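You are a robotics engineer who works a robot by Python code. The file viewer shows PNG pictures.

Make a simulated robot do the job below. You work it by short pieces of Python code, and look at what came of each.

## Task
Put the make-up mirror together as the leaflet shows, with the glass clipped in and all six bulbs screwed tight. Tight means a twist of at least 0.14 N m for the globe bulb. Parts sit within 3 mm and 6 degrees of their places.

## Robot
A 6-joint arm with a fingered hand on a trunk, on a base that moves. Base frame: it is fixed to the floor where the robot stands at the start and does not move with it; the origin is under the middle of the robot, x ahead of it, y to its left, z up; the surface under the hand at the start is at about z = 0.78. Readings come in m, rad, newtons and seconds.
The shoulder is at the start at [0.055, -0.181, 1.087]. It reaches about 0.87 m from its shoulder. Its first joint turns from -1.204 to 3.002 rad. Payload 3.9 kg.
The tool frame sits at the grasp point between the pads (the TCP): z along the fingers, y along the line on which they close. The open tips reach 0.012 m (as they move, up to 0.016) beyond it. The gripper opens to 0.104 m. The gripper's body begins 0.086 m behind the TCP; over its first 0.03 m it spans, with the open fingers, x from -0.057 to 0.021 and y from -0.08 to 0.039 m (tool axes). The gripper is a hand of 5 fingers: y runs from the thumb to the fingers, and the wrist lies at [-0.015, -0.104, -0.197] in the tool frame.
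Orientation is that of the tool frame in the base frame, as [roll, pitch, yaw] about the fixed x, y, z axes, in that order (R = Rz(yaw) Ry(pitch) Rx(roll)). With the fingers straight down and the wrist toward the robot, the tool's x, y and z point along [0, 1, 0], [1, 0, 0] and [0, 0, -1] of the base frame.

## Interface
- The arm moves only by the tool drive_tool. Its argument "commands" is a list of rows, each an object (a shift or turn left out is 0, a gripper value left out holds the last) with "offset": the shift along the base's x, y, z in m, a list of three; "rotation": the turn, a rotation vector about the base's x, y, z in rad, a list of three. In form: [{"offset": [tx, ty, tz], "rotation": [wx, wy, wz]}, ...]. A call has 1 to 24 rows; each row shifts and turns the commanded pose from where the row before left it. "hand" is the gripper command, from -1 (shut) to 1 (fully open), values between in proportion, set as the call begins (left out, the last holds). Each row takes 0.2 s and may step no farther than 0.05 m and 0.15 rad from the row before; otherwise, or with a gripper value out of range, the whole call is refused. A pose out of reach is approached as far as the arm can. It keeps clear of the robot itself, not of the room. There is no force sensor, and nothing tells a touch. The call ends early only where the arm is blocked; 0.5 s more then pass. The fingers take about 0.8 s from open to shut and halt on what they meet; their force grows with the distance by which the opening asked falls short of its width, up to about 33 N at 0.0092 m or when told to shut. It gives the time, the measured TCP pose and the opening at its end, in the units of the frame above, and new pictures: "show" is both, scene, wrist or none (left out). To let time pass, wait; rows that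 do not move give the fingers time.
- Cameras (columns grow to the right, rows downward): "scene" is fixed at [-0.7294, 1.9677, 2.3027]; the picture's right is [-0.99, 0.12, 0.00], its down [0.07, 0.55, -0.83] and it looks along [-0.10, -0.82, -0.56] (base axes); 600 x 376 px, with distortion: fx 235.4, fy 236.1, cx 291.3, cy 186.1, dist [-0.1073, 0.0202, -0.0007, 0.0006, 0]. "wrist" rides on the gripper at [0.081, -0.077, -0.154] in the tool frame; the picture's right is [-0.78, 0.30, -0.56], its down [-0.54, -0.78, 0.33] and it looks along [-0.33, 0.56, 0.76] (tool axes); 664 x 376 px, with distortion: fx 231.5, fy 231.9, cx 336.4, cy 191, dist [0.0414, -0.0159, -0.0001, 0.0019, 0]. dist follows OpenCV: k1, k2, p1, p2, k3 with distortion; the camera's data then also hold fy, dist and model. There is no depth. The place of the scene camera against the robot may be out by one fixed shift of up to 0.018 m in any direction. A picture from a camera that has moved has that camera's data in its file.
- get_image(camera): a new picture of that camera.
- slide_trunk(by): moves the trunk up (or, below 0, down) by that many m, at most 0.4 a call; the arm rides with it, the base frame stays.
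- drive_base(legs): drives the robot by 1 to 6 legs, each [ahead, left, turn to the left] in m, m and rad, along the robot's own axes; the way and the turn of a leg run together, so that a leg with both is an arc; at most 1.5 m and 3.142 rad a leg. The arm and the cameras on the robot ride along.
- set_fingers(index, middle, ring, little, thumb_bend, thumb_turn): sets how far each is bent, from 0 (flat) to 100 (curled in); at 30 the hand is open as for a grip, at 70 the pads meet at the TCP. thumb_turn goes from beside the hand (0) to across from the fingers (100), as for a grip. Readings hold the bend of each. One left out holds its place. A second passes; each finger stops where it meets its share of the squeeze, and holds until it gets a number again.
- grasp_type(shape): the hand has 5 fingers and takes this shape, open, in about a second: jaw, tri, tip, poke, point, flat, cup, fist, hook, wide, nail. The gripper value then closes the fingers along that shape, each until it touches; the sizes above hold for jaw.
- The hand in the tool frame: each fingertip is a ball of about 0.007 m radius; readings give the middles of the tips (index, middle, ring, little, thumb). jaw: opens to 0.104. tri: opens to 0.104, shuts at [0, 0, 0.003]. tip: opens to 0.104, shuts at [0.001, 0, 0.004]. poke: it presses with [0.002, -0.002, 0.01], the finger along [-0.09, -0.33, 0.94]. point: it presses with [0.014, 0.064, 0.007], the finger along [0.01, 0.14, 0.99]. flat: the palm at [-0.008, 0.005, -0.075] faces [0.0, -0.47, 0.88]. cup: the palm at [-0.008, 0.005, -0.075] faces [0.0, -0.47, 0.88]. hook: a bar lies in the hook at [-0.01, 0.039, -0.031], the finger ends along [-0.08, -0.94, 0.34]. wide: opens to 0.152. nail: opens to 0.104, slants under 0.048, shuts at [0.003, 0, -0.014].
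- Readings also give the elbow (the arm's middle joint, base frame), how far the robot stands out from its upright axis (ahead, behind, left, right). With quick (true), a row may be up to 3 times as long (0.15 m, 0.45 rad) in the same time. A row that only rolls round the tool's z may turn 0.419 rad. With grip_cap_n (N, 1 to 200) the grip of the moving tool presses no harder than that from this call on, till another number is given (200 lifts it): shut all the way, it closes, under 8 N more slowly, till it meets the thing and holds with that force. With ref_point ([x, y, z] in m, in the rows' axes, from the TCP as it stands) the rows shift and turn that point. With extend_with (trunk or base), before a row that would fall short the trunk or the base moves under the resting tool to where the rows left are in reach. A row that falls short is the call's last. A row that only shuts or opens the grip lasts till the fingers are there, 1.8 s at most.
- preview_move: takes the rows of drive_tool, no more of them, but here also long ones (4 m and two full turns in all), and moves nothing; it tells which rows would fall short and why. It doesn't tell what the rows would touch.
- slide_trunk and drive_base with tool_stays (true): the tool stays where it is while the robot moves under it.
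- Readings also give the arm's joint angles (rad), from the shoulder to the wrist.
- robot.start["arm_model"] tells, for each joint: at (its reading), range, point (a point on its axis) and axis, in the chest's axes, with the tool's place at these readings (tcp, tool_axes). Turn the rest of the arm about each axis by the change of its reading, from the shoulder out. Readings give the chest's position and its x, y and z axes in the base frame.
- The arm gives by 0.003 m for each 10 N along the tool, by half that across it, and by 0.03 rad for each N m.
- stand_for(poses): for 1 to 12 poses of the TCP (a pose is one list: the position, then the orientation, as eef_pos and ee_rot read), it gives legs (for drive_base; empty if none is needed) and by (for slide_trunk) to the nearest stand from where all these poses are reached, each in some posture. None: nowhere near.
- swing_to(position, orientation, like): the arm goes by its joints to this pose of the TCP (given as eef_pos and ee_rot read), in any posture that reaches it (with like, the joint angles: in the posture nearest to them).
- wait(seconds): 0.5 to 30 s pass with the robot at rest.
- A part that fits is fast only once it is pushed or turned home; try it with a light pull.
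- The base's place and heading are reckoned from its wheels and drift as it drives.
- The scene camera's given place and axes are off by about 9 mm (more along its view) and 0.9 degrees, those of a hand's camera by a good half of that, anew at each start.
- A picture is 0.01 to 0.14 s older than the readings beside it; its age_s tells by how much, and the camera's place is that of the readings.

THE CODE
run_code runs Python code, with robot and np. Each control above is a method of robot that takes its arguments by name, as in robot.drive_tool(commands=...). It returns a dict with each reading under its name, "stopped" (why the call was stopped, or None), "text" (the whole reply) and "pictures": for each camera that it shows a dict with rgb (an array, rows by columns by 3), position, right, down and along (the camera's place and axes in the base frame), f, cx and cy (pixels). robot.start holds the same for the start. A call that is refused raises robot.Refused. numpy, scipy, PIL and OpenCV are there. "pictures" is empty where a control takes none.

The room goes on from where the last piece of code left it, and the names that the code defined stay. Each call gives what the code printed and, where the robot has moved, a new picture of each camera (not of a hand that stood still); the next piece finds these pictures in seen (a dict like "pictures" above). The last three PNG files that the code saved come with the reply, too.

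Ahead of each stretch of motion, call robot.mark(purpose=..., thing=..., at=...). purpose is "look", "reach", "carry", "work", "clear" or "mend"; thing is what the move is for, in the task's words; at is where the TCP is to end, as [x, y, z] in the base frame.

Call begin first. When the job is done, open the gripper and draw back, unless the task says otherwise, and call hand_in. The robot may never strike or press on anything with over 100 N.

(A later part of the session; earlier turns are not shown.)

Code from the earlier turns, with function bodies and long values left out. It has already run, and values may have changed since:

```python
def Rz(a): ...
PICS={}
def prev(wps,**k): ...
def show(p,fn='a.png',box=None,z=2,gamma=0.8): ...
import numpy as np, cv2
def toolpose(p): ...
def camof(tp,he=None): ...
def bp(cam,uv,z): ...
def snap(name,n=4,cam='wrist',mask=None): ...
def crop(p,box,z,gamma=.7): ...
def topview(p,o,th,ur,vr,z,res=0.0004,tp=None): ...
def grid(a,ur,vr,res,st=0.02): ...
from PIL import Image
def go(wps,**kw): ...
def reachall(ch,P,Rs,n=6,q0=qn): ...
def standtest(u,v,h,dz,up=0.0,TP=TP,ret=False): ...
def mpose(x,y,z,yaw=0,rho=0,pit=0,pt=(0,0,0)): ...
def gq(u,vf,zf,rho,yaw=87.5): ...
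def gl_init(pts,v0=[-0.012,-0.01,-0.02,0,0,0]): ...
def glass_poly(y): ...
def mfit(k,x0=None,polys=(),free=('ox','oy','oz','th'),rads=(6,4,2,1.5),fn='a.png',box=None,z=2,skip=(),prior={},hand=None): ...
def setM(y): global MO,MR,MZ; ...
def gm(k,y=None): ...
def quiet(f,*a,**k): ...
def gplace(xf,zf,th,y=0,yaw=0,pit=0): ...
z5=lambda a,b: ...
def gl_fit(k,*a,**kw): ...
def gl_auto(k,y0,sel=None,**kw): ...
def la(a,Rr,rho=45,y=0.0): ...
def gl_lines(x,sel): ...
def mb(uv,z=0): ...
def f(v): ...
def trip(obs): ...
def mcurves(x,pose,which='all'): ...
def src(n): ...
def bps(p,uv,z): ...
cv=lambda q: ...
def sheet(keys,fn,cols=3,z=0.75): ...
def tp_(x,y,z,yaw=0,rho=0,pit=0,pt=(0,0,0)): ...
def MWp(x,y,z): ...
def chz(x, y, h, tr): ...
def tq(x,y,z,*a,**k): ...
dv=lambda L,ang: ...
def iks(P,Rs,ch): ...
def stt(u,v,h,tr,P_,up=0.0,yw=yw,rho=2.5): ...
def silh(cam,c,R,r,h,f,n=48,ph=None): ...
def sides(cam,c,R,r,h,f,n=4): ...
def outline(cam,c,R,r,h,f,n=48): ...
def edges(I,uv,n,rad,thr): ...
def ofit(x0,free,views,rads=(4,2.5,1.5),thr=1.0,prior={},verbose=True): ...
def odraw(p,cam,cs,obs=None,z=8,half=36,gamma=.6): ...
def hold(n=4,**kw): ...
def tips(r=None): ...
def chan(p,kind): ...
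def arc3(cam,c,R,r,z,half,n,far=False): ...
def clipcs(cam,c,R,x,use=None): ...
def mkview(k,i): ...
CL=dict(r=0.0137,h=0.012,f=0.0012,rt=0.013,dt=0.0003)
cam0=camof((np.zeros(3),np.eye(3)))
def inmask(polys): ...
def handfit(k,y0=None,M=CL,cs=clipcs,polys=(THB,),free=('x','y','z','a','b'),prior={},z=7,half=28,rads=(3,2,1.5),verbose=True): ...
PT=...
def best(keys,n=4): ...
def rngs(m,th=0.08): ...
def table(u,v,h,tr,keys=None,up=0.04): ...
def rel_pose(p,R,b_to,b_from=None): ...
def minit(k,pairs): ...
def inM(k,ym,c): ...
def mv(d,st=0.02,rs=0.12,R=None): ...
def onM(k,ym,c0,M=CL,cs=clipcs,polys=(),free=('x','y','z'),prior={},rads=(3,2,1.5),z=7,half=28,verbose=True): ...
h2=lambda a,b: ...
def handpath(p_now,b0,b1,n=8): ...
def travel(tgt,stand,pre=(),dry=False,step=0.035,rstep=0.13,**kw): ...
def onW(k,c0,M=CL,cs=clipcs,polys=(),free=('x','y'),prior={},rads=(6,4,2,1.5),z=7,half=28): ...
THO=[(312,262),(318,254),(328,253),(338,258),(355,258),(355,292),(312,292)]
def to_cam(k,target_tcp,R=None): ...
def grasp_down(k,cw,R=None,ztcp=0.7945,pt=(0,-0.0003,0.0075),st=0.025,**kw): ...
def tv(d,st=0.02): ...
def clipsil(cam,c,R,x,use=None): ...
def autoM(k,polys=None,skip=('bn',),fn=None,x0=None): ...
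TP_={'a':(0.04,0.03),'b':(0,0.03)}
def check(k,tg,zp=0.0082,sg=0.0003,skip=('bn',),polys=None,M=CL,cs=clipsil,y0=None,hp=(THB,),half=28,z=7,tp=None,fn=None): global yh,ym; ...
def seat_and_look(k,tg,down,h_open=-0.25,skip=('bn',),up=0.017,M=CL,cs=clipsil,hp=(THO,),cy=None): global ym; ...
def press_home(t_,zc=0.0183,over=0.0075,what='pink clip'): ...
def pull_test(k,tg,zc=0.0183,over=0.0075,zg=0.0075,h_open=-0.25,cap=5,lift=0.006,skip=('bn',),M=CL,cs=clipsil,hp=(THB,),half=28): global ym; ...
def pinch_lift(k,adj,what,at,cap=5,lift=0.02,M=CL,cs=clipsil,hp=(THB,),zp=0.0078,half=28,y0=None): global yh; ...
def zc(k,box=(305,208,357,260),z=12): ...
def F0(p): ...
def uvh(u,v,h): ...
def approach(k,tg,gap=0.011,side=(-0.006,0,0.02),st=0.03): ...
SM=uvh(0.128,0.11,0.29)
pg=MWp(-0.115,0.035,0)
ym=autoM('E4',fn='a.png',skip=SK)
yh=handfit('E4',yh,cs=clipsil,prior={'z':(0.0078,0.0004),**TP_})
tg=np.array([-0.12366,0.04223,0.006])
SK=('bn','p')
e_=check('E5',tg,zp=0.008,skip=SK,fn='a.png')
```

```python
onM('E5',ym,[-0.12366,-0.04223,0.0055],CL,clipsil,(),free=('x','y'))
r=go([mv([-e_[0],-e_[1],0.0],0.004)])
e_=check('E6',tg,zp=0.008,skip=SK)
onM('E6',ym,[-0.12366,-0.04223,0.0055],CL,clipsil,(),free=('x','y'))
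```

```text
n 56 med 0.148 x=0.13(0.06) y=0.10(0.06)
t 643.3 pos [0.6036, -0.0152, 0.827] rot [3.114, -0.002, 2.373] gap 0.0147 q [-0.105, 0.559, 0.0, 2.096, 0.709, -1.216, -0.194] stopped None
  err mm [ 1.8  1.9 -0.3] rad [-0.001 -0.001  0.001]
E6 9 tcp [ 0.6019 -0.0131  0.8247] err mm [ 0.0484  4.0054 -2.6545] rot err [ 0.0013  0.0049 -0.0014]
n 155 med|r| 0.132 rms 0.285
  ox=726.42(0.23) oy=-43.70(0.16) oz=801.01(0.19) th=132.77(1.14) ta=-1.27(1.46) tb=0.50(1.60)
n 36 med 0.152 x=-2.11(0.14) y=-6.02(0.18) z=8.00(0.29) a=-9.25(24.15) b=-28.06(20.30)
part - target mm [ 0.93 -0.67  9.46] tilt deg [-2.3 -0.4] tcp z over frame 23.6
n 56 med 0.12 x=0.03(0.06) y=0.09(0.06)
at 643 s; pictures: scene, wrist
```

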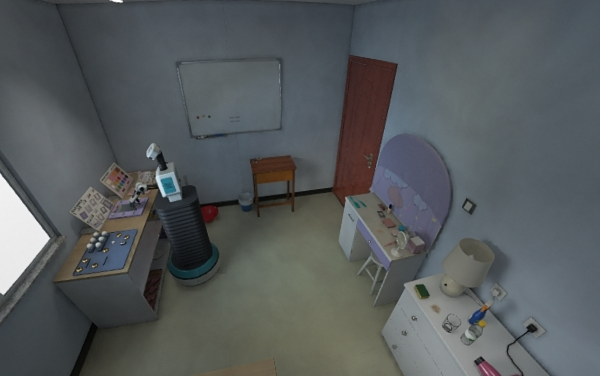

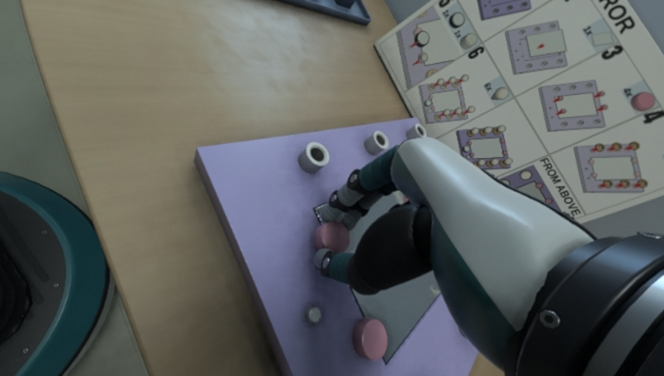

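```python
r=go([mv([-0.8*e_[0],-0.6*e_[1],-0.0015],0.004),mv([-0.8*e_[0],-0.6*e_[1],-e_[2]+0.003],0.002)])
e_=check('E7',tg,zp=0.008,sg=0.0006,skip=SK); Image.fromarray(np.hstack([crop(PICS[k],(280,180,390,290),6,.6) for k in('E6','E7')])).save('a.png')
```

```text
t 644.9 pos [0.6016, -0.0141, 0.8211] rot [3.116, -0.002, 2.374] gap 0.0147 q [-0.11, 0.548, 0.0, 2.084, 0.703, -1.21, -0.208] stopped None
  err mm [0.6 2.7 0.2] rad [-0.002  0.001  0.002]
E7 9 tcp [ 0.6008 -0.0134  0.8204] err mm [-0.2165  3.4609 -0.4698] rot err [-0.0009  0.0046 -0.0015]
n 161 med|r| 0.126 rms 0.289
  ox=726.33(0.21) oy=-43.95(0.14) oz=802.64(0.19) th=134.08(1.07) ta=-3.03(1.43) tb=0.06(1.45)
n 36 med 0.146 x=-1.95(0.24) y=-6.05(0.30) z=8.38(0.55) a=4.19(23.74) b=3.18(20.84)
part - target mm [-0.08 -0.3   3.29] tilt deg [-0.6 -1.3] tcp z over frame 17.8
at 645 s; pictures: scene, wrist, a.png
```

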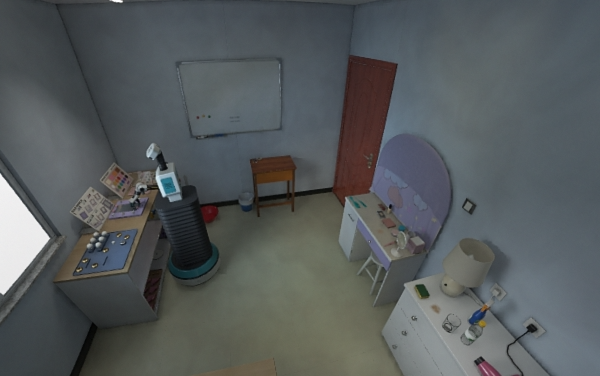

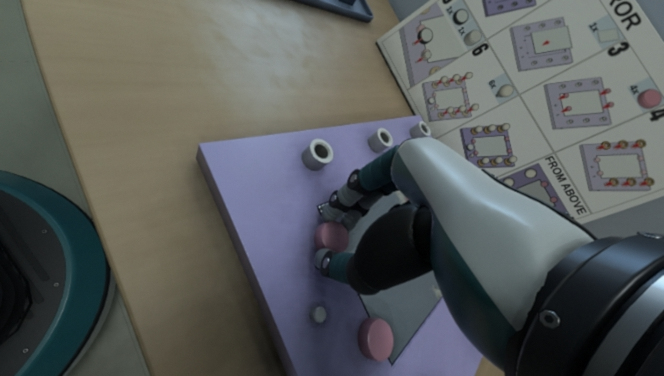

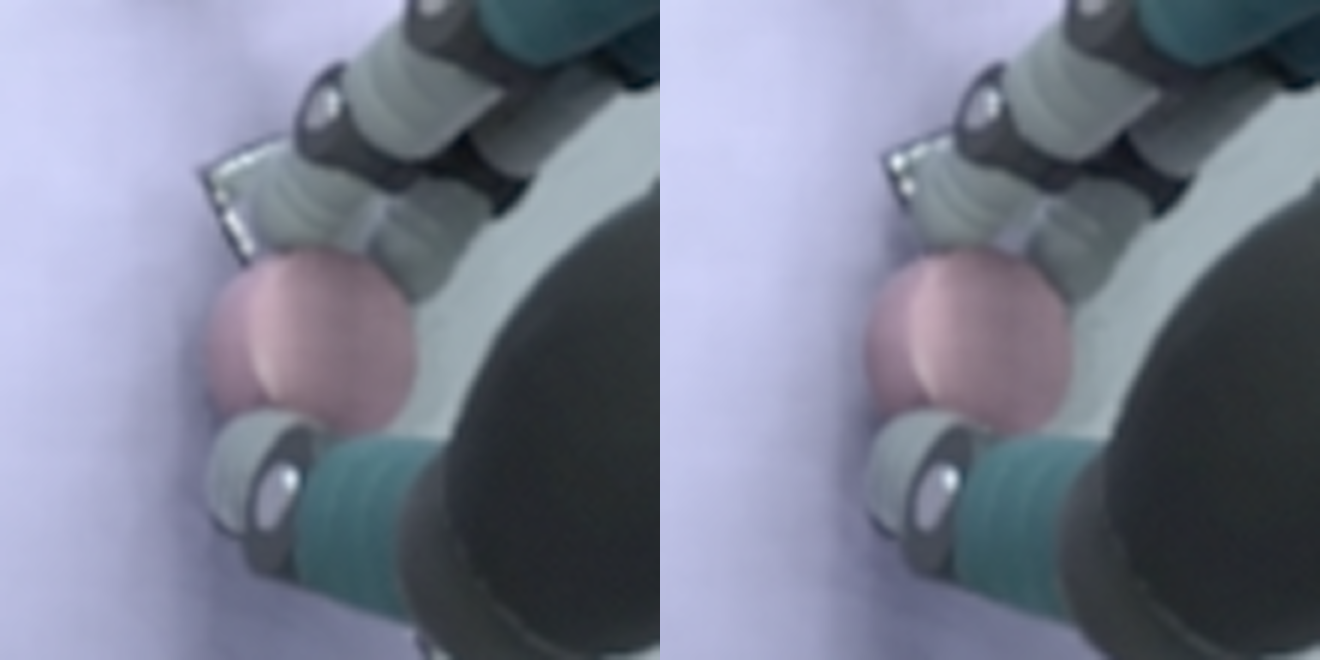

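```python
t_=seat_and_look('E8',tg,0.0038,skip=SK,h_open=-0.19); Image.fromarray(onM.im).save('b.png')
yy=onM('E8',ym,tg+[0,0,-0.0005],CL,clipsil,(THO,),free=('x','y'))
if max(abs(yy['x']),abs(yy['y']))<0.001:
    r=press_home(t_); pull_test('E9',tg,skip=SK)
```

```text
t 647.7 pos [0.5976, -0.022, 0.8349] rot [3.114, -0.002, 2.375] gap 0.0419 q [-0.138, 0.621, 0.0, 2.133, 0.737, -1.192, -0.148] stopped None
  err mm [-0.6  0.5  0.8] rad [-0.001 -0.001  0.003]
E8 9 tcp [ 0.5966 -0.0206  0.8348] err mm [-1.6344  1.9476  0.7236] rot err [0.0015 0.0021 0.0005]
n 165 med|r| 0.128 rms 0.274
  ox=726.90(0.32) oy=-43.91(0.19) oz=802.71(0.18) th=135.34(1.08) ta=-1.36(1.61) tb=-1.27(1.59)
n 56 med 0.08 x=0.43(0.30) y=-0.35(0.05) z=-1.55(0.48) a=43.56(19.17) b=-42.22(31.21)
n 56 med 0.207 z=-0.76(0.11)
tcp - target [-2.3 -1.6 26.3]
n 56 med 0.112 x=-0.21(0.06) y=-0.32(0.06)
press: give mm 7.6 None
tips [[9.2, 16.1, 4.7], [-8.4, 15.7, 3.6], [0.2, -21.4, 3.1]] z [0.812  0.8131 0.8127]
E9a 5 tcp [ 0.5993 -0.0183  0.8164] err mm [-0.9523  2.3849  1.0901] rot err [-0.0002  0.0038 -0.0006]
tips [[7.7, 12.0, 3.3], [-9.8, 12.8, 3.6], [0.8, -17.0, 2.0]] z [0.8182 0.8179 0.8187]
E9 9 tcp [ 0.5989 -0.0168  0.8212] err mm [-1.3875  3.8722 -0.043 ] rot err [-0.0012  0.0041 -0.002 ]
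n 173 med|r| 0.163 rms 0.307
  ox=725.71(0.26) oy=-44.06(0.16) oz=802.06(0.19) th=132.46(1.08) ta=-2.18(1.49) tb=0.73(1.37)
n 39 med 0.104 z=-0.66(0.10)
tcp - target [ 1.5  1.5 13.2]
at 654 s; pictures: scene, wrist, b.png, a.png
```

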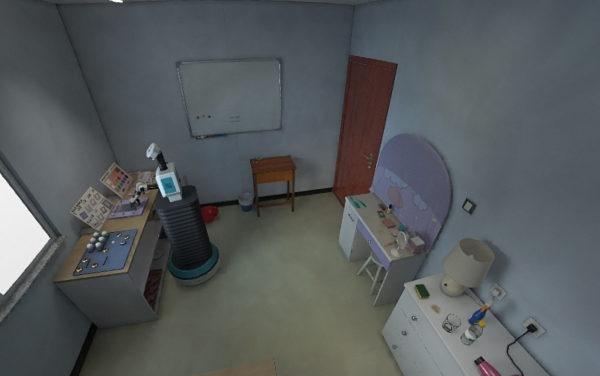

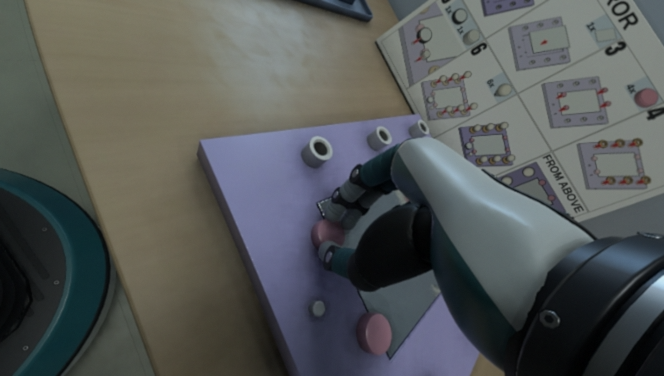

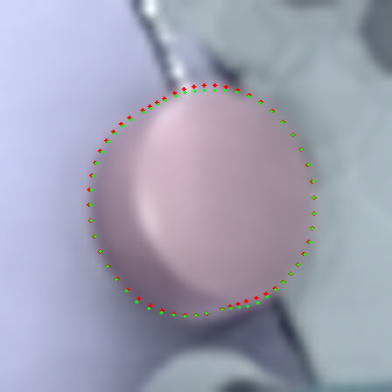

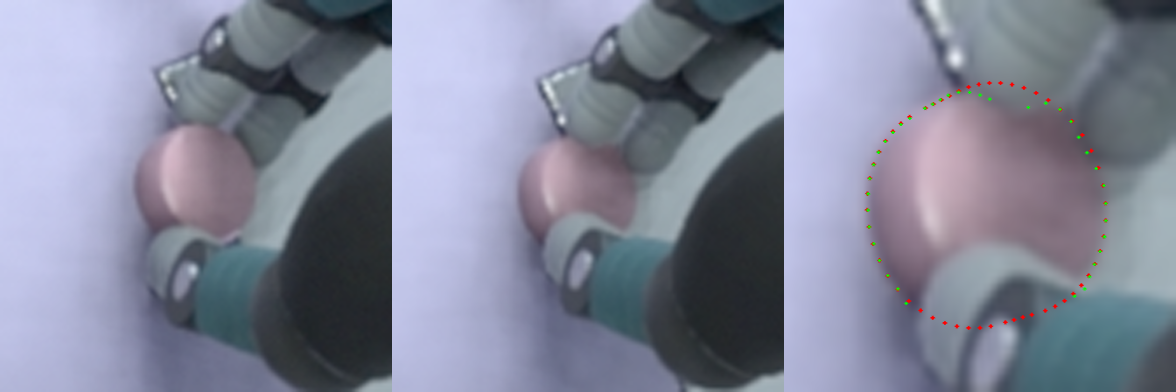

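```python
def cc(k,c,half=50,z=5):
    x,y=c; x=int(np.clip(x,half,664-half)); y=int(np.clip(y,half,376-half)); return cv2.resize(crop(PICS[k],(x-half,y-half,x+half,y+half),z,.6),(480,480))
Image.fromarray(np.vstack([np.hstack([cc('c1',(110,264),75),cc('b1',(180,217),60),cc('D2',(283,155),40)]),np.hstack([cc('A10',(308,60),30),cc('A5',(375,115),22),cc('C2',(383,102),24)])])).save('a.png')
```

```text
at 654 s; pictures: a.png
```

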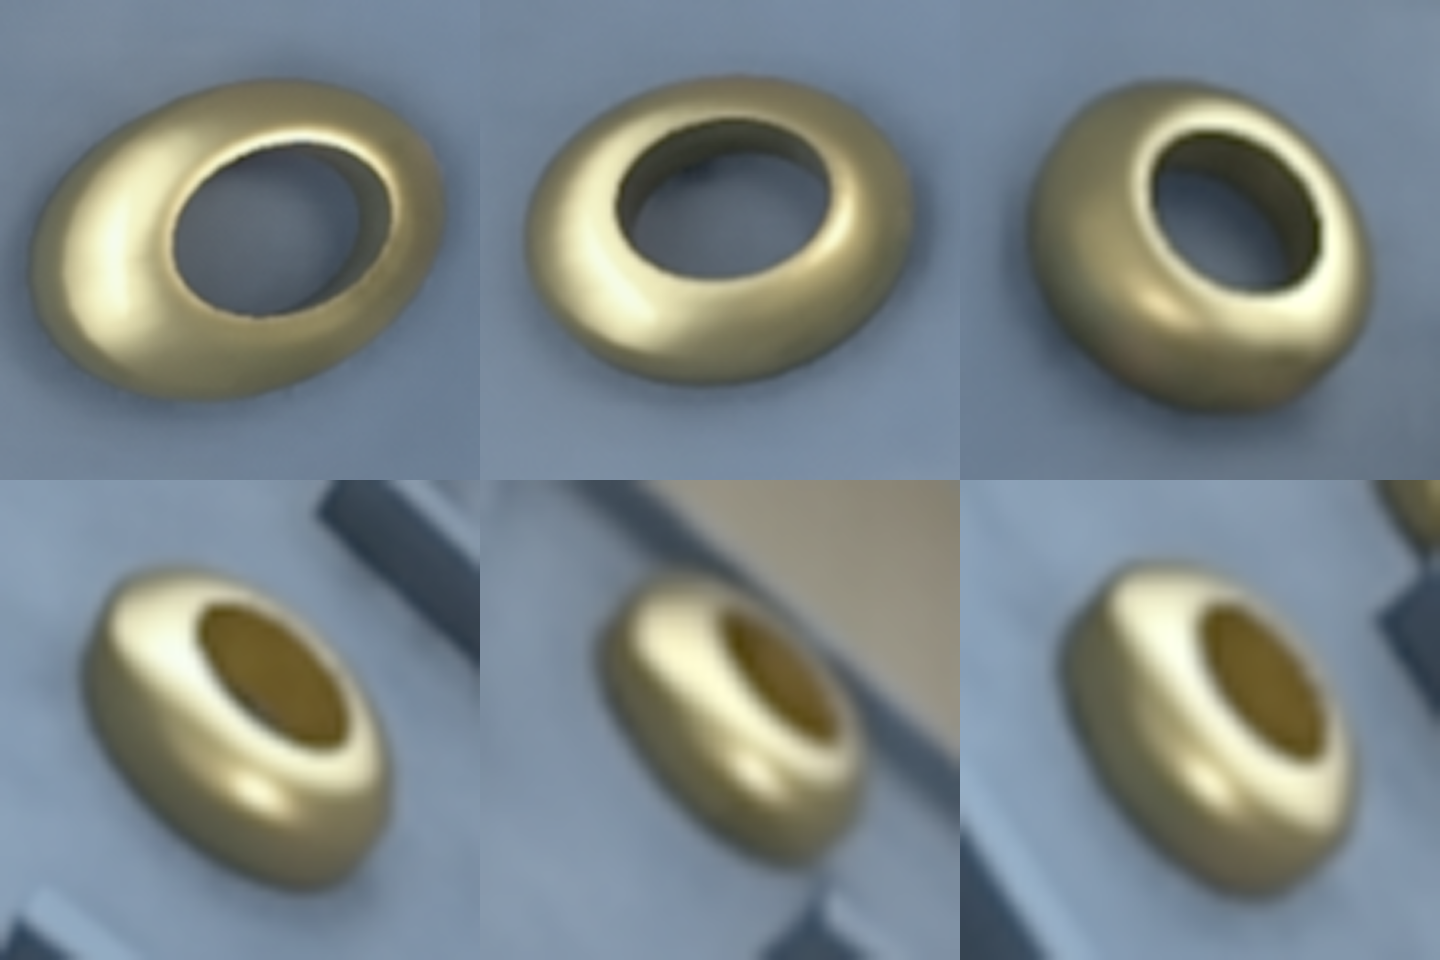

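```python
def silp(cam,c,R,prof,n=56):
    c=np.array(c,float); pr=np.array(prof,float); ax=R[:,2]; cm=c+ax*pr[:,1].mean(); d=cm-cam[0]; d/=np.linalg.norm(d)
    e1=cam[1][0]-d*(cam[1][0]@d); e1/=np.linalg.norm(e1); e2=np.cross(d,e1); th=2*np.pi*(np.arange(n)+.5)/n
    T=-np.sin(th)[:,None]*e1+np.cos(th)[:,None]*e2; X=np.tile(cm,(n,1))
    for _ in range(4):
        N=np.cross(T,X-cam[0]); N/=np.linalg.norm(N,axis=1,keepdims=True); na=N@ax; Nh=N-na[:,None]*ax; nh=np.linalg.norm(Nh,axis=1); Nh/=nh[:,None]+1e-12
        i=(nh[:,None]*pr[:,0]+na[:,None]*pr[:,1]).argmax(1); X=c+pr[i,0,None]*Nh+pr[i,1,None]*ax
    return X,N
def colcs(cam,c,R,x,use=None,bot=False):
    # c is the middle of the underside
    X,N=silp(cam,c,R,[(x['r'],0),(x['r'],x['h1']),(x['r2'],x['h2']),(x['rh']+0.001,x['h'])])
    X2,N2=arc3(cam,c,R,x['rh'],x['h'],np.pi*31/32,32)
    o=[(X,N,'gold',use),(X2,-N2,'lum',use)]
    if bot: X3,N3=arc3(cam,c,R,x['rh'],0,0.7,8,far=True); o.append((X3,-N3,'gold',use))
    return o
L=[('c1',(128,255),1),('b1',(180,207),1),('D2',(288,150),1),('A10',(312,59),0),('C2',(386,100),0),('D1',(235,174),1),('A11',(368,121),0),('D3',(281,158),1),('A5',(377,113),0)]
x0=dict(r=0.024,h1=0.009,r2=0.020,h2=0.0125,h=0.014,rh=0.0128); V=[]
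for i,(k,uv,bt) in enumerate(L):
    cam=camof(toolpose(PICS[k])); c=bp(cam,[uv],0.7845+0.014)[0]; x0.update({f'x{i}':c[0],f'y{i}':c[1],f'z{i}':0})
    V.append((PICS[k],(lambda cam,i,bt:lambda x:(cam,colcs(cam,np.array([x[f'x{i}'],x[f'y{i}'],0.7845+x[f'z{i}']]),np.eye(3),x,None,bt)))(cam,i,bt)))
y=ofit(x0,[k for k in x0 if k[0] in 'xy'],V,rads=(6,4),verbose=False)
y=ofit(y,list(x0),V,rads=(4,3,2,1.5),prior={**{f'z{i}':(0,0.001) for i in range(len(L))},'r2':(0.02,0.001)})
ims=[cv2.resize(odraw(p,*f(y),o,z=5,half=h_),(400,400)) for (p,f),o,h_ in zip(V,ofit.obs,[75,55,36,28,24,30,24,34,20])]+[np.zeros((400,400,3),np.uint8)]*3
Image.fromarray(np.vstack([np.hstack(ims[:4]),np.hstack(ims[4:8])])).save('a.png')
```

```text
n 831 med 0.124 r=23.07(0.06) h1=7.34(0.14) r2=19.32(0.24) h2=11.81(0.20) h=13.77(0.10) rh=12.47(0.04) x0=680.00(0.10) y0=680.91(0.08) z0=1.96(0.40) x1=671.45(0.13) y1=703.86(0.13) z1=3.70(0.40) x2=670.70(0.17) y2=685.99(0.28) z2=-0.02(0.42) x3=678.21(0.73) y3=677.92(0.12) z3=-0.66(0.47) x4=673.82(0.89) y4=682.49(0.31) z4=-2.39(0.51) x5=669.06(0.23) y5=687.17(0.28) z5=1.10(0.70) x6=678.20(0.78) y6=677.64(0.19) z6=-1.11(0.56) x7=671.47(0.17) y7=685.25(0.28) z7=0.49(0.47) x8=796.36(1.52) y8=711.24(0.34) z8=-4.97(0.68)
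at 654 s; pictures: a.png
```

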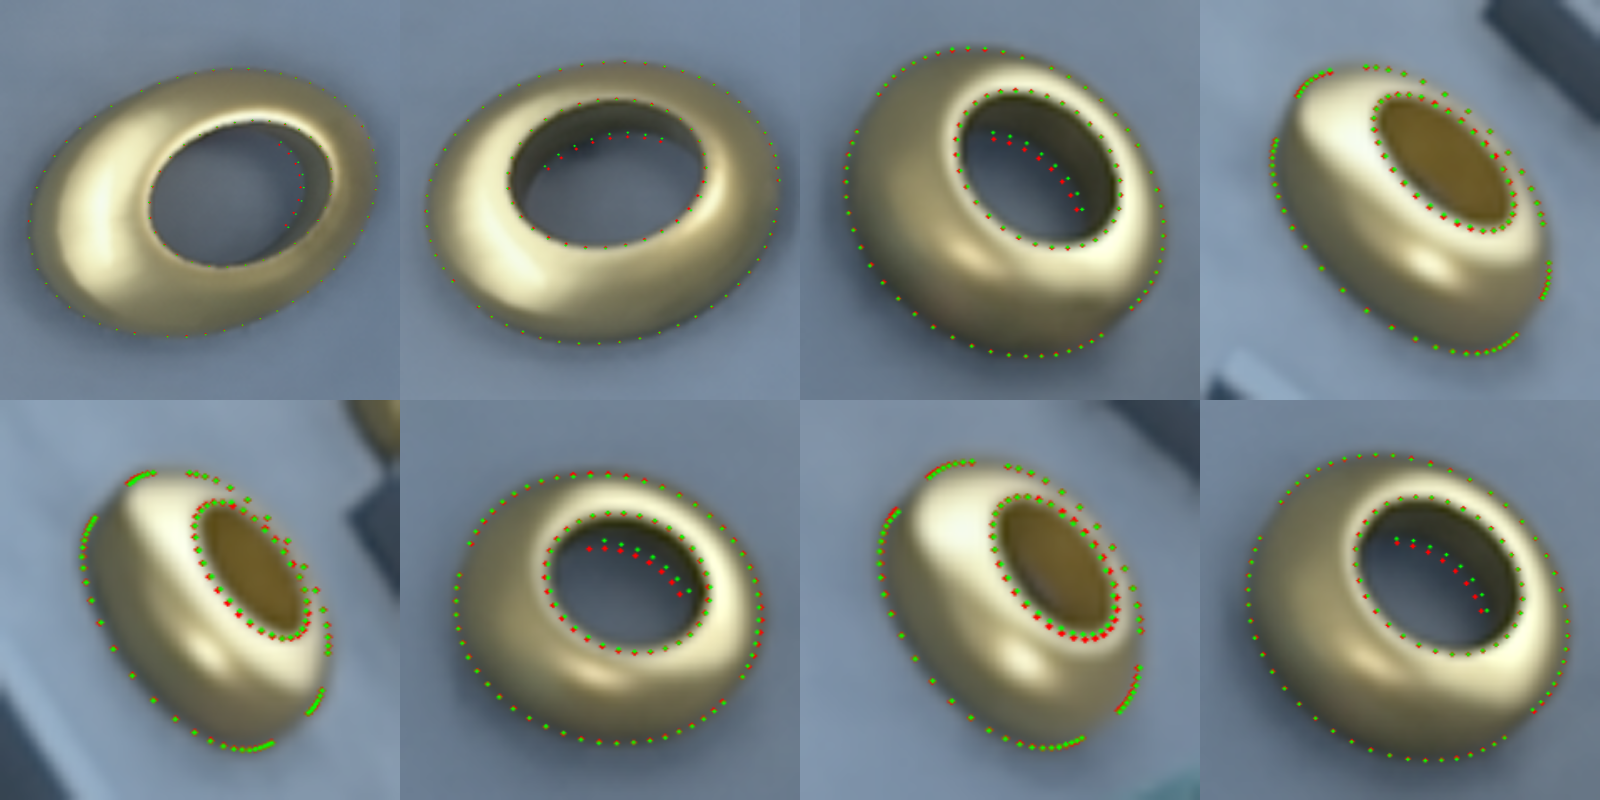

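```python
CO=dict(r=0.0231,h1=0.0074,r2=0.0193,h2=0.0118,h=0.0138,rh=0.0125)
setM(dict(ym,ta=0,tb=0))
M0=lambda x,y,z:np.array([0.7243,-0.0558,0.8013+z])+Rz(0.1114)@[x,y,0]
PT.update(r1=(0.636,0.318,0.797),r2=(0.548,0.352,0.797),r3=(0.667,0.50,0.797),mag=(0.545,0.415,0.797),knob=(0.64,0.41,0.80),
  b1=(0.745,0.365,0.845),b2=(0.735,0.485,0.845),b3=(0.815,0.375,0.845),b4=(0.805,0.495,0.845))
for nm,x,y in [('sNL',-.0985,.1145),('sML',0,.1145),('sFL',.0985,.1145),('sNR',-.0985,-.1145),('sMR',0,-.1145),('sFR',.0985,-.1145),('pM',-.1586,0),('pK',-.1617,-.0616)]: PT[nm]=M0(x,y,0.014)
kk=['r1','r2','r3','mag','knob','sNL','sML','sFL','pM','pK']
for s in [(0.10,0.25,0.5,0.15),(0.10,0.30,0.5,0.15),(0.10,0.35,0.45,0.15),(0.10,0.40,0.35,0.15),(0.06,0.30,0.5,0.15),(0.06,0.36,0.42,0.15),(0.06,0.42,0.3,0.15),(0.13,0.36,0.45,0.15),(0.13,0.42,0.35,0.15),(0.03,0.36,0.4,0.15)]: table(*s,keys=kk,up=0.05)
```

```text
(0.1, 0.25, 0.5, 0.15) r1[30..120] r2[70..110] r3[-] mag[110..110] knob[70..120] sNL[-60..-10,80..120] sML[-80..110] sFL[-70..60] pM[120..120] pK[110..120]
(0.1, 0.3, 0.5, 0.15) r1[0..120] r2[40..110] r3[70..100] mag[70..110] knob[40..120] sNL[-60..-30,80..120] sML[-90..0,20..90] sFL[-70..50] pM[110..120] pK[90..120]
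(0.1, 0.35, 0.45, 0.15) r1[-20..110] r2[30..110] r3[60..110] mag[60..110] knob[30..120] sNL[-70..-40,70..120] sML[-110..80] sFL[-60..30] pM[-100..-100,90..110] pK[-110..-110]
(0.1, 0.4, 0.35, 0.15) r1[-20..110] r2[20..110] r3[60..100] mag[50..100] knob[30..120] sNL[-80..-20,50..100] sML[-100..60] sFL[-40..10] pM[-100..-80,60..80] pK[-120..-90,40..50]
(0.06, 0.3, 0.5, 0.15) r1[-10..120] r2[30..110] r3[60..80] mag[60..120] knob[30..110] sNL[-70..-10,60..110] sML[-100..70] sFL[-40..10] pM[-90..-80,90..120] pK[-100..-100,80..90]
(0.06, 0.36, 0.42, 0.15) r1[-30..120] r2[20..110] r3[60..80] mag[50..110] knob[20..110] sNL[-80..-10,50..100] sML[-90..50] sFL[-] pM[-90..-70,60..80] pK[-110..-80,50..50]
(0.06, 0.42, 0.3, 0.15) r1[-30..100] r2[10..100] r3[60..80] mag[40..100] knob[20..100] sNL[-110..70] sML[-70..30] sFL[-] pM[-120..-40,20..50] pK[-110..-40,10..30]
(0.13, 0.36, 0.45, 0.15) r1[-10..110] r2[30..120] r3[60..120] mag[60..110] knob[30..110] sNL[-50..-50,90..120] sML[-90..10,30..80] sFL[-70..40] pM[100..120] pK[80..80]
(0.13, 0.42, 0.35, 0.15) r1[-30..110] r2[20..110] r3[60..120] mag[50..100] knob[20..110] sNL[-80..-40,60..100] sML[-110..40] sFL[-60..20] pM[-110..-100,70..80] pK[-120..-110,50..50]
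(0.03, 0.36, 0.4, 0.15) r1[-40..100] r2[20..110] r3[50..70] mag[50..110] knob[20..90] sNL[-100..80] sML[-70..40] sFL[-] pM[-100..-50,40..70] pK[-120..-60,30..40]
at 654 s; pictures: none, as the robot has not moved
```

```python
SC=uvh(0.10,0.37,0.42); c=F0(PT['r1'])
robot.mark(purpose='reach',thing='gold collar 1',at=[round(float(v),3) for v in c])
r=travel(tp_(c[0]-0.005,c[1],0.87,16,1.5),SC,pre=[mv([0,0,0.002],0.002),mv([0,0,0.03],0.015)],hand=0.154)
p=snap('F1',6); show(p,'a.png',z=2)
ur=(0.50,0.78); vr=(0.24,0.50)
Image.fromarray(grid(topview(p,(0,0),0,ur,vr,0.7955,res=0.0004),ur,vr,0.0004,0.02)).save('b.png')
```

```text
arm to [0.684 0.016 0.87 ] yaw 9.5 margin 0.32 hand path x [0.68 0.68 0.67 0.67 0.66 0.65 0.64 0.63 0.62] base u max 0.134
t 659.5 pos [0.6242, 0.3261, 0.8687] rot [3.117, -0.001, 1.849] gap 0.0587 q [0.223, 0.124, 0.0, 1.922, 0.009, -1.452, 0.18] stopped None
[0.0577, 0.3665, 0.44] 
F1 7 tcp [0.6233 0.3275 0.8692] err mm [-0.8696  1.3572  0.5325] rot err [ 0.0005  0.0017 -0.0022]
at 660 s; pictures: scene, wrist, a.png, b.png
```

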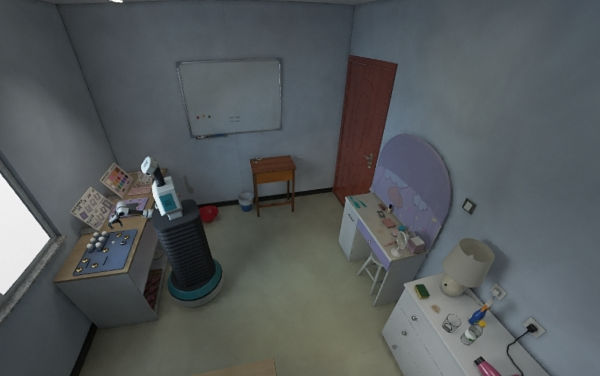

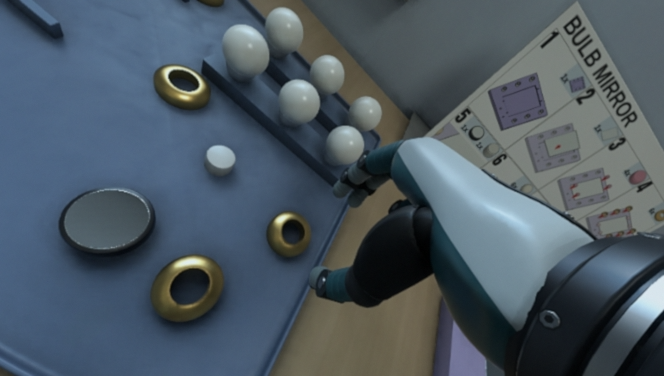

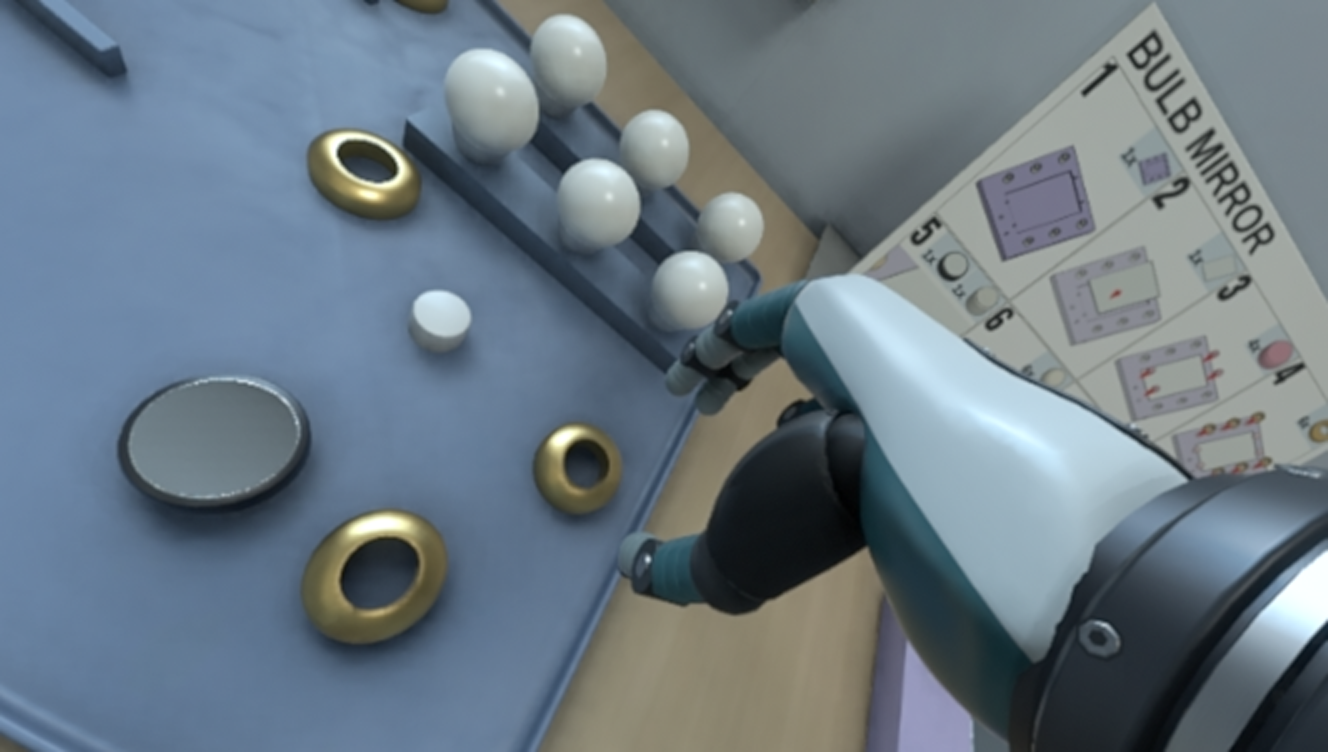

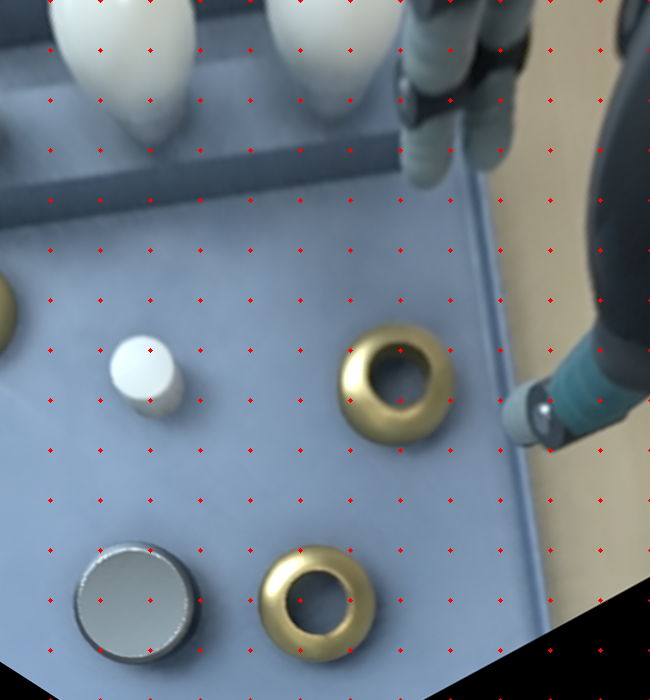

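```python
ZB=0.7845
cw=onW('F1',[0.629,0.340,ZB],M=CO,cs=colcs,half=36,z=5); im1=cv2.resize(onM.im,(392,392)); cR2=onW('F1',[0.539,0.373,ZB],M=CO,cs=colcs,half=46,z=4); print(cw,cR2)
r=grasp_down('F1',cw,ztcp=0.7935,pt=(0,-0.0005,0.013)); tips()
THC=[(306,272),(312,264),(323,264),(333,268),(355,268),(355,308),(306,300)]
p=snap('F2',6); yh=handfit('F2',dict(x=0,y=0,z=0.0128,a=0.025,b=0),M=CO,cs=colcs,polys=(THC,),prior={'z':(0.0128,0.001),**TP_},half=40,z=5); Image.fromarray(np.hstack([im1,cv2.resize(handfit.im,(392,392)),cv2.resize(crop(p,(270,165,394,289),4,.6),(392,392))])).save('a.png')
```

```text
n 88 med 0.369 x=-0.04(0.12) y=0.89(0.10)
n 88 med 0.534 x=-0.39(0.06) y=0.58(0.08)
[0.629  0.3409 0.7845] [0.5386 0.3736 0.7845]
t 661.2 pos [0.6273, 0.3399, 0.7959] rot [3.117, -0.001, 1.849] gap 0.0588 q [0.187, 0.068, 0.0, 1.721, -0.044, -1.213, 0.175] stopped None
  err mm [-2.7  0.3  2.9] rad [0. 0. 0.]
tips [[8.7, 37.2, 3.9], [-8.0, 37.2, 3.9], [0.1, -37.4, 3.4]] z [0.7929 0.7929 0.7916]
F2 7 tcp [0.6279 0.3426 0.7943] err mm [-2.061   3.0218  1.322 ] rot err [ 0.0023  0.0012 -0.0016]
n 87 med 0.132 x=0.81(0.15) y=-0.73(0.16) z=9.78(0.27) a=-7.41(6.57) b=-36.93(6.15)
at 661 s; pictures: scene, wrist, a.png
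```

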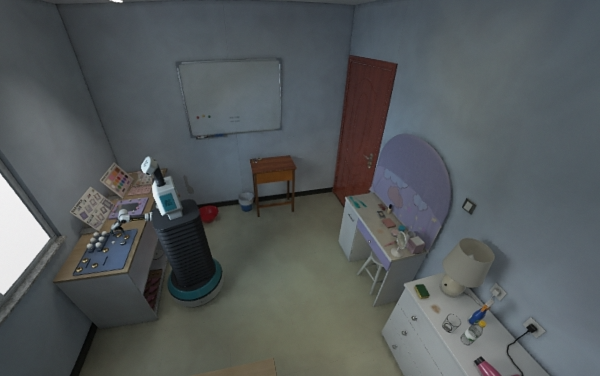

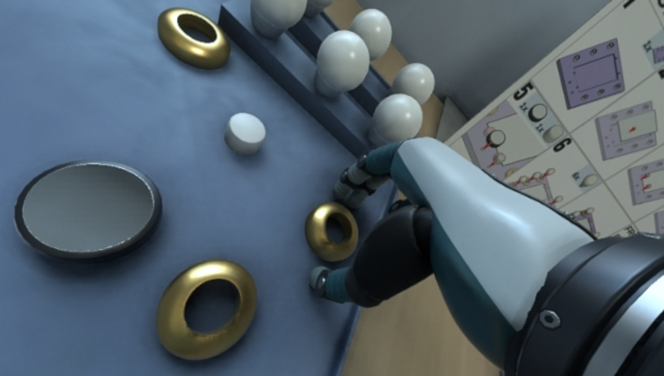

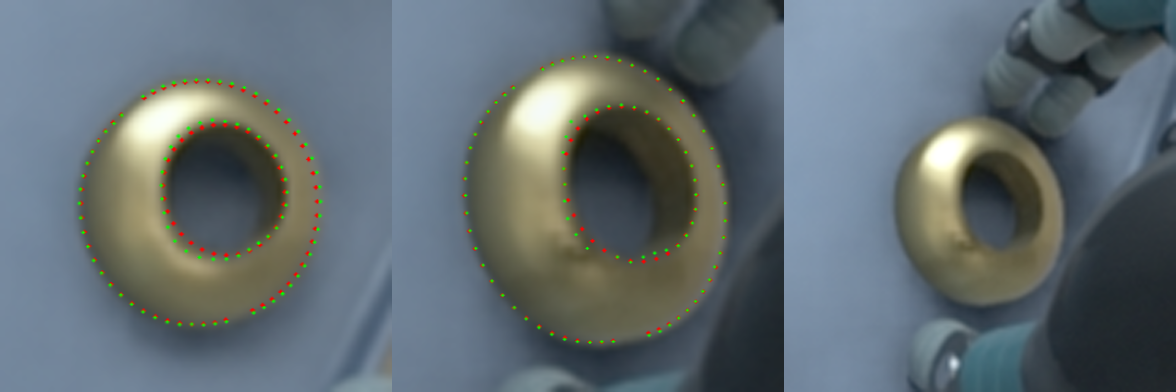

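```python
CO=dict(r=0.02345,h1=0.0075,r2=0.0196,h2=0.012,h=0.014,rh=0.0127)
yh=handfit('F2',yh,M=CO,cs=colcs,polys=(THC,),prior={'z':(0.0125,0.002),**TP_},half=40,z=5)
THC2=[(308,262),(314,253),(325,252),(336,257),(358,257),(358,300),(308,292)]
pinch_lift('F3',[-0.0003,0,0.0],'gold collar 1',MWp(0.0985,0.1145,0.014),lift=0.02,M=CO,cs=colcs,hp=(THC2,),zp=0.013,half=40,y0=dict(x=0,y=-0.003,z=0.013,a=0,b=0))
```

```text
n 88 med 0.122 x=-0.28(0.16) y=0.37(0.16) z=12.05(0.28) a=-5.45(6.08) b=-35.87(6.04)
tips [[9.5, 22.2, 4.3], [-8.1, 25.0, 4.5], [0.3, -33.1, 3.3]] z [0.7919 0.7918 0.7917]
t 664.0 pos [0.6299, 0.3391, 0.8141] rot [3.117, -0.001, 1.849] gap 0.0407 q [0.202, 0.075, 0.0, 1.761, -0.037, -1.269, 0.171] stopped None
  err mm [-0.2 -0.2  1.1] rad [0. 0. 0.]
tips [[8.8, 23.5, 3.7], [-8.1, 25.0, 4.5], [0.3, -33.1, 3.3]] z [0.811  0.8102 0.81  ]
F3 7 tcp [0.6287 0.3412 0.8126] err mm [-1.3499  1.937  -0.3454] rot err [ 0.0025  0.0027 -0.0046]
n 68 med 0.138 x=-0.31(0.18) y=-4.79(0.22) z=12.69(0.37) a=-2.18(7.94) b=-54.03(9.10)
at 664 s; pictures: scene, wrist, a.png
```

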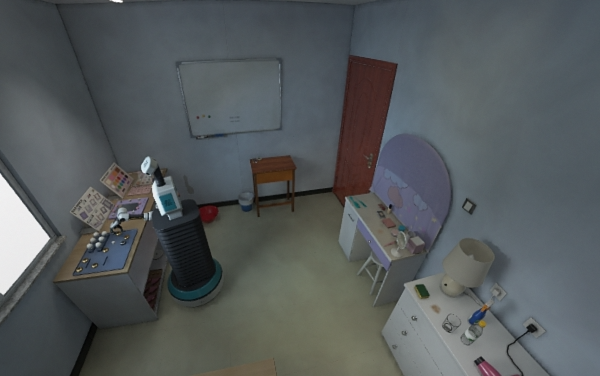

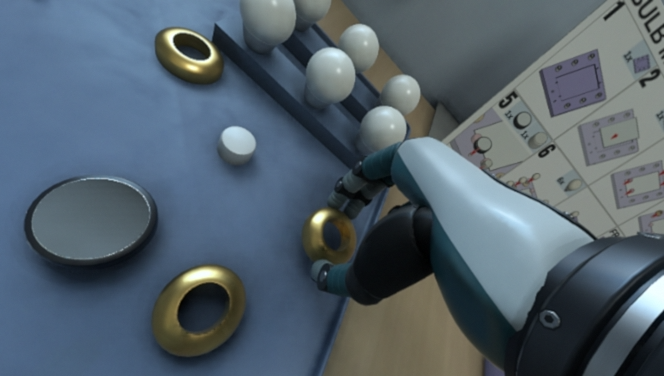

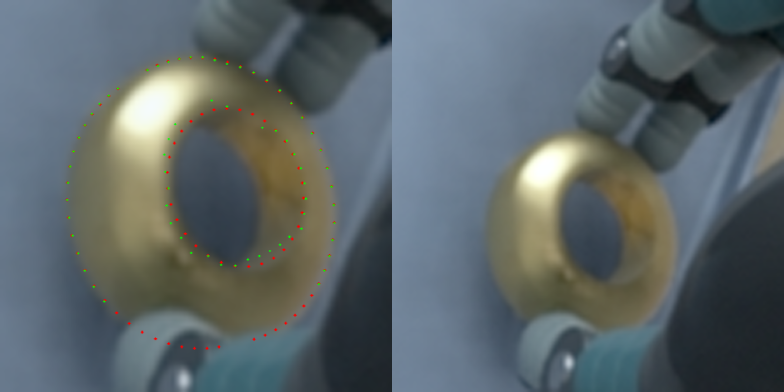

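```python
use=inmask((THC,)); Rl=toolpose(PICS['F2'])[1].T
f=lambda x:(cam0,colcs(cam0,np.array([x['x'],x['y'],0.0123]),Rl,x,use))
yy=ofit(dict(CO,x=0,y=0.0004),['x','y','r','h','rh','h1'],[(PICS['F2'],f)],rads=(3,2,1.5)); CO2={k:yy[k] for k in CO}
yh=handfit('F3',yh,M=CO2,cs=colcs,polys=(THC2,),prior={'z':(0.0128,0.0005),**TP_},half=40,z=5)
tg=np.array([0.09846,0.11453,0.0]); pg=MWp(tg[0]-0.012,tg[1]+0.01,0)
W=[mv([0,0,0.025],0.025),tp_(pg[0],pg[1],0.868,8,1.5)+(0.04,)]; prev(W,smooth=1)
r=go(W,smooth=1); tips()
CLP2=[(298,215),(330,200),(362,215),(362,255),(400,270),(385,290),(365,306),(340,300),(308,290),(298,250)]
p=snap('F4',6); SK=('bn','p'); ym=autoM('F4',fn='a.png',skip=SK,polys=[CLP2])
yh=handfit('F4',yh,M=CO2,cs=colcs,polys=(THC2,),prior={'z':(0.0128,0.0005),**TP_},half=40,z=5); Image.fromarray(handfit.im).save('c.png')
```

```text
n 87 med 0.112 x=0.08(0.11) y=-0.01(0.11) r=23.24(0.10) h=13.99(0.26) rh=13.08(0.09) h1=9.05(0.33)
n 71 med 0.159 x=-0.01(0.19) y=-5.09(0.23) z=13.05(0.39) a=27.19(8.50) b=-32.77(9.33)
9 every row is in reach
fingertips at the last pose, as now bent (base frame): [[0.817, 0.103, 0.865], [0.819, 0.086, 0.865], [0.79, 0.065, 0.933], [0.792, 0.053, 0.938], [0.762, 0.086, 0.865]]
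t 666.5 pos [0.7917, 0.0891, 0.8677] rot [3.117, 0.004, 1.708] gap 0.0399 q [0.513, 0.693, 0.0, 1.194, 0.565, -1.079, 0.068] stopped None
  err mm [-3.3 -1.7 -0.3] rad [-0.004  0.001 -0.002]
tips [[9.4, 22.8, 4.4], [-8.1, 25.0, 4.5], [0.3, -33.1, 3.3]] z [0.8638 0.8638 0.8636]
F4 7 tcp [0.7914 0.0912 0.8673] err mm [-3.5721  0.4161 -0.7446] rot err [ 0.0019  0.0017 -0.0065]
n 61 med|r| 0.164 rms 0.49
  ox=732.27(0.57) oy=-47.34(0.36) oz=803.74(0.61) th=182.03(4.62) ta=-1.90(2.30) tb=0.20(3.18)
n 59 med 0.139 x=0.50(0.18) y=-5.20(0.23) z=12.87(0.37) a=56.29(10.32) b=-22.08(9.55)
at 666 s; pictures: scene, wrist, a.png, c.png
```

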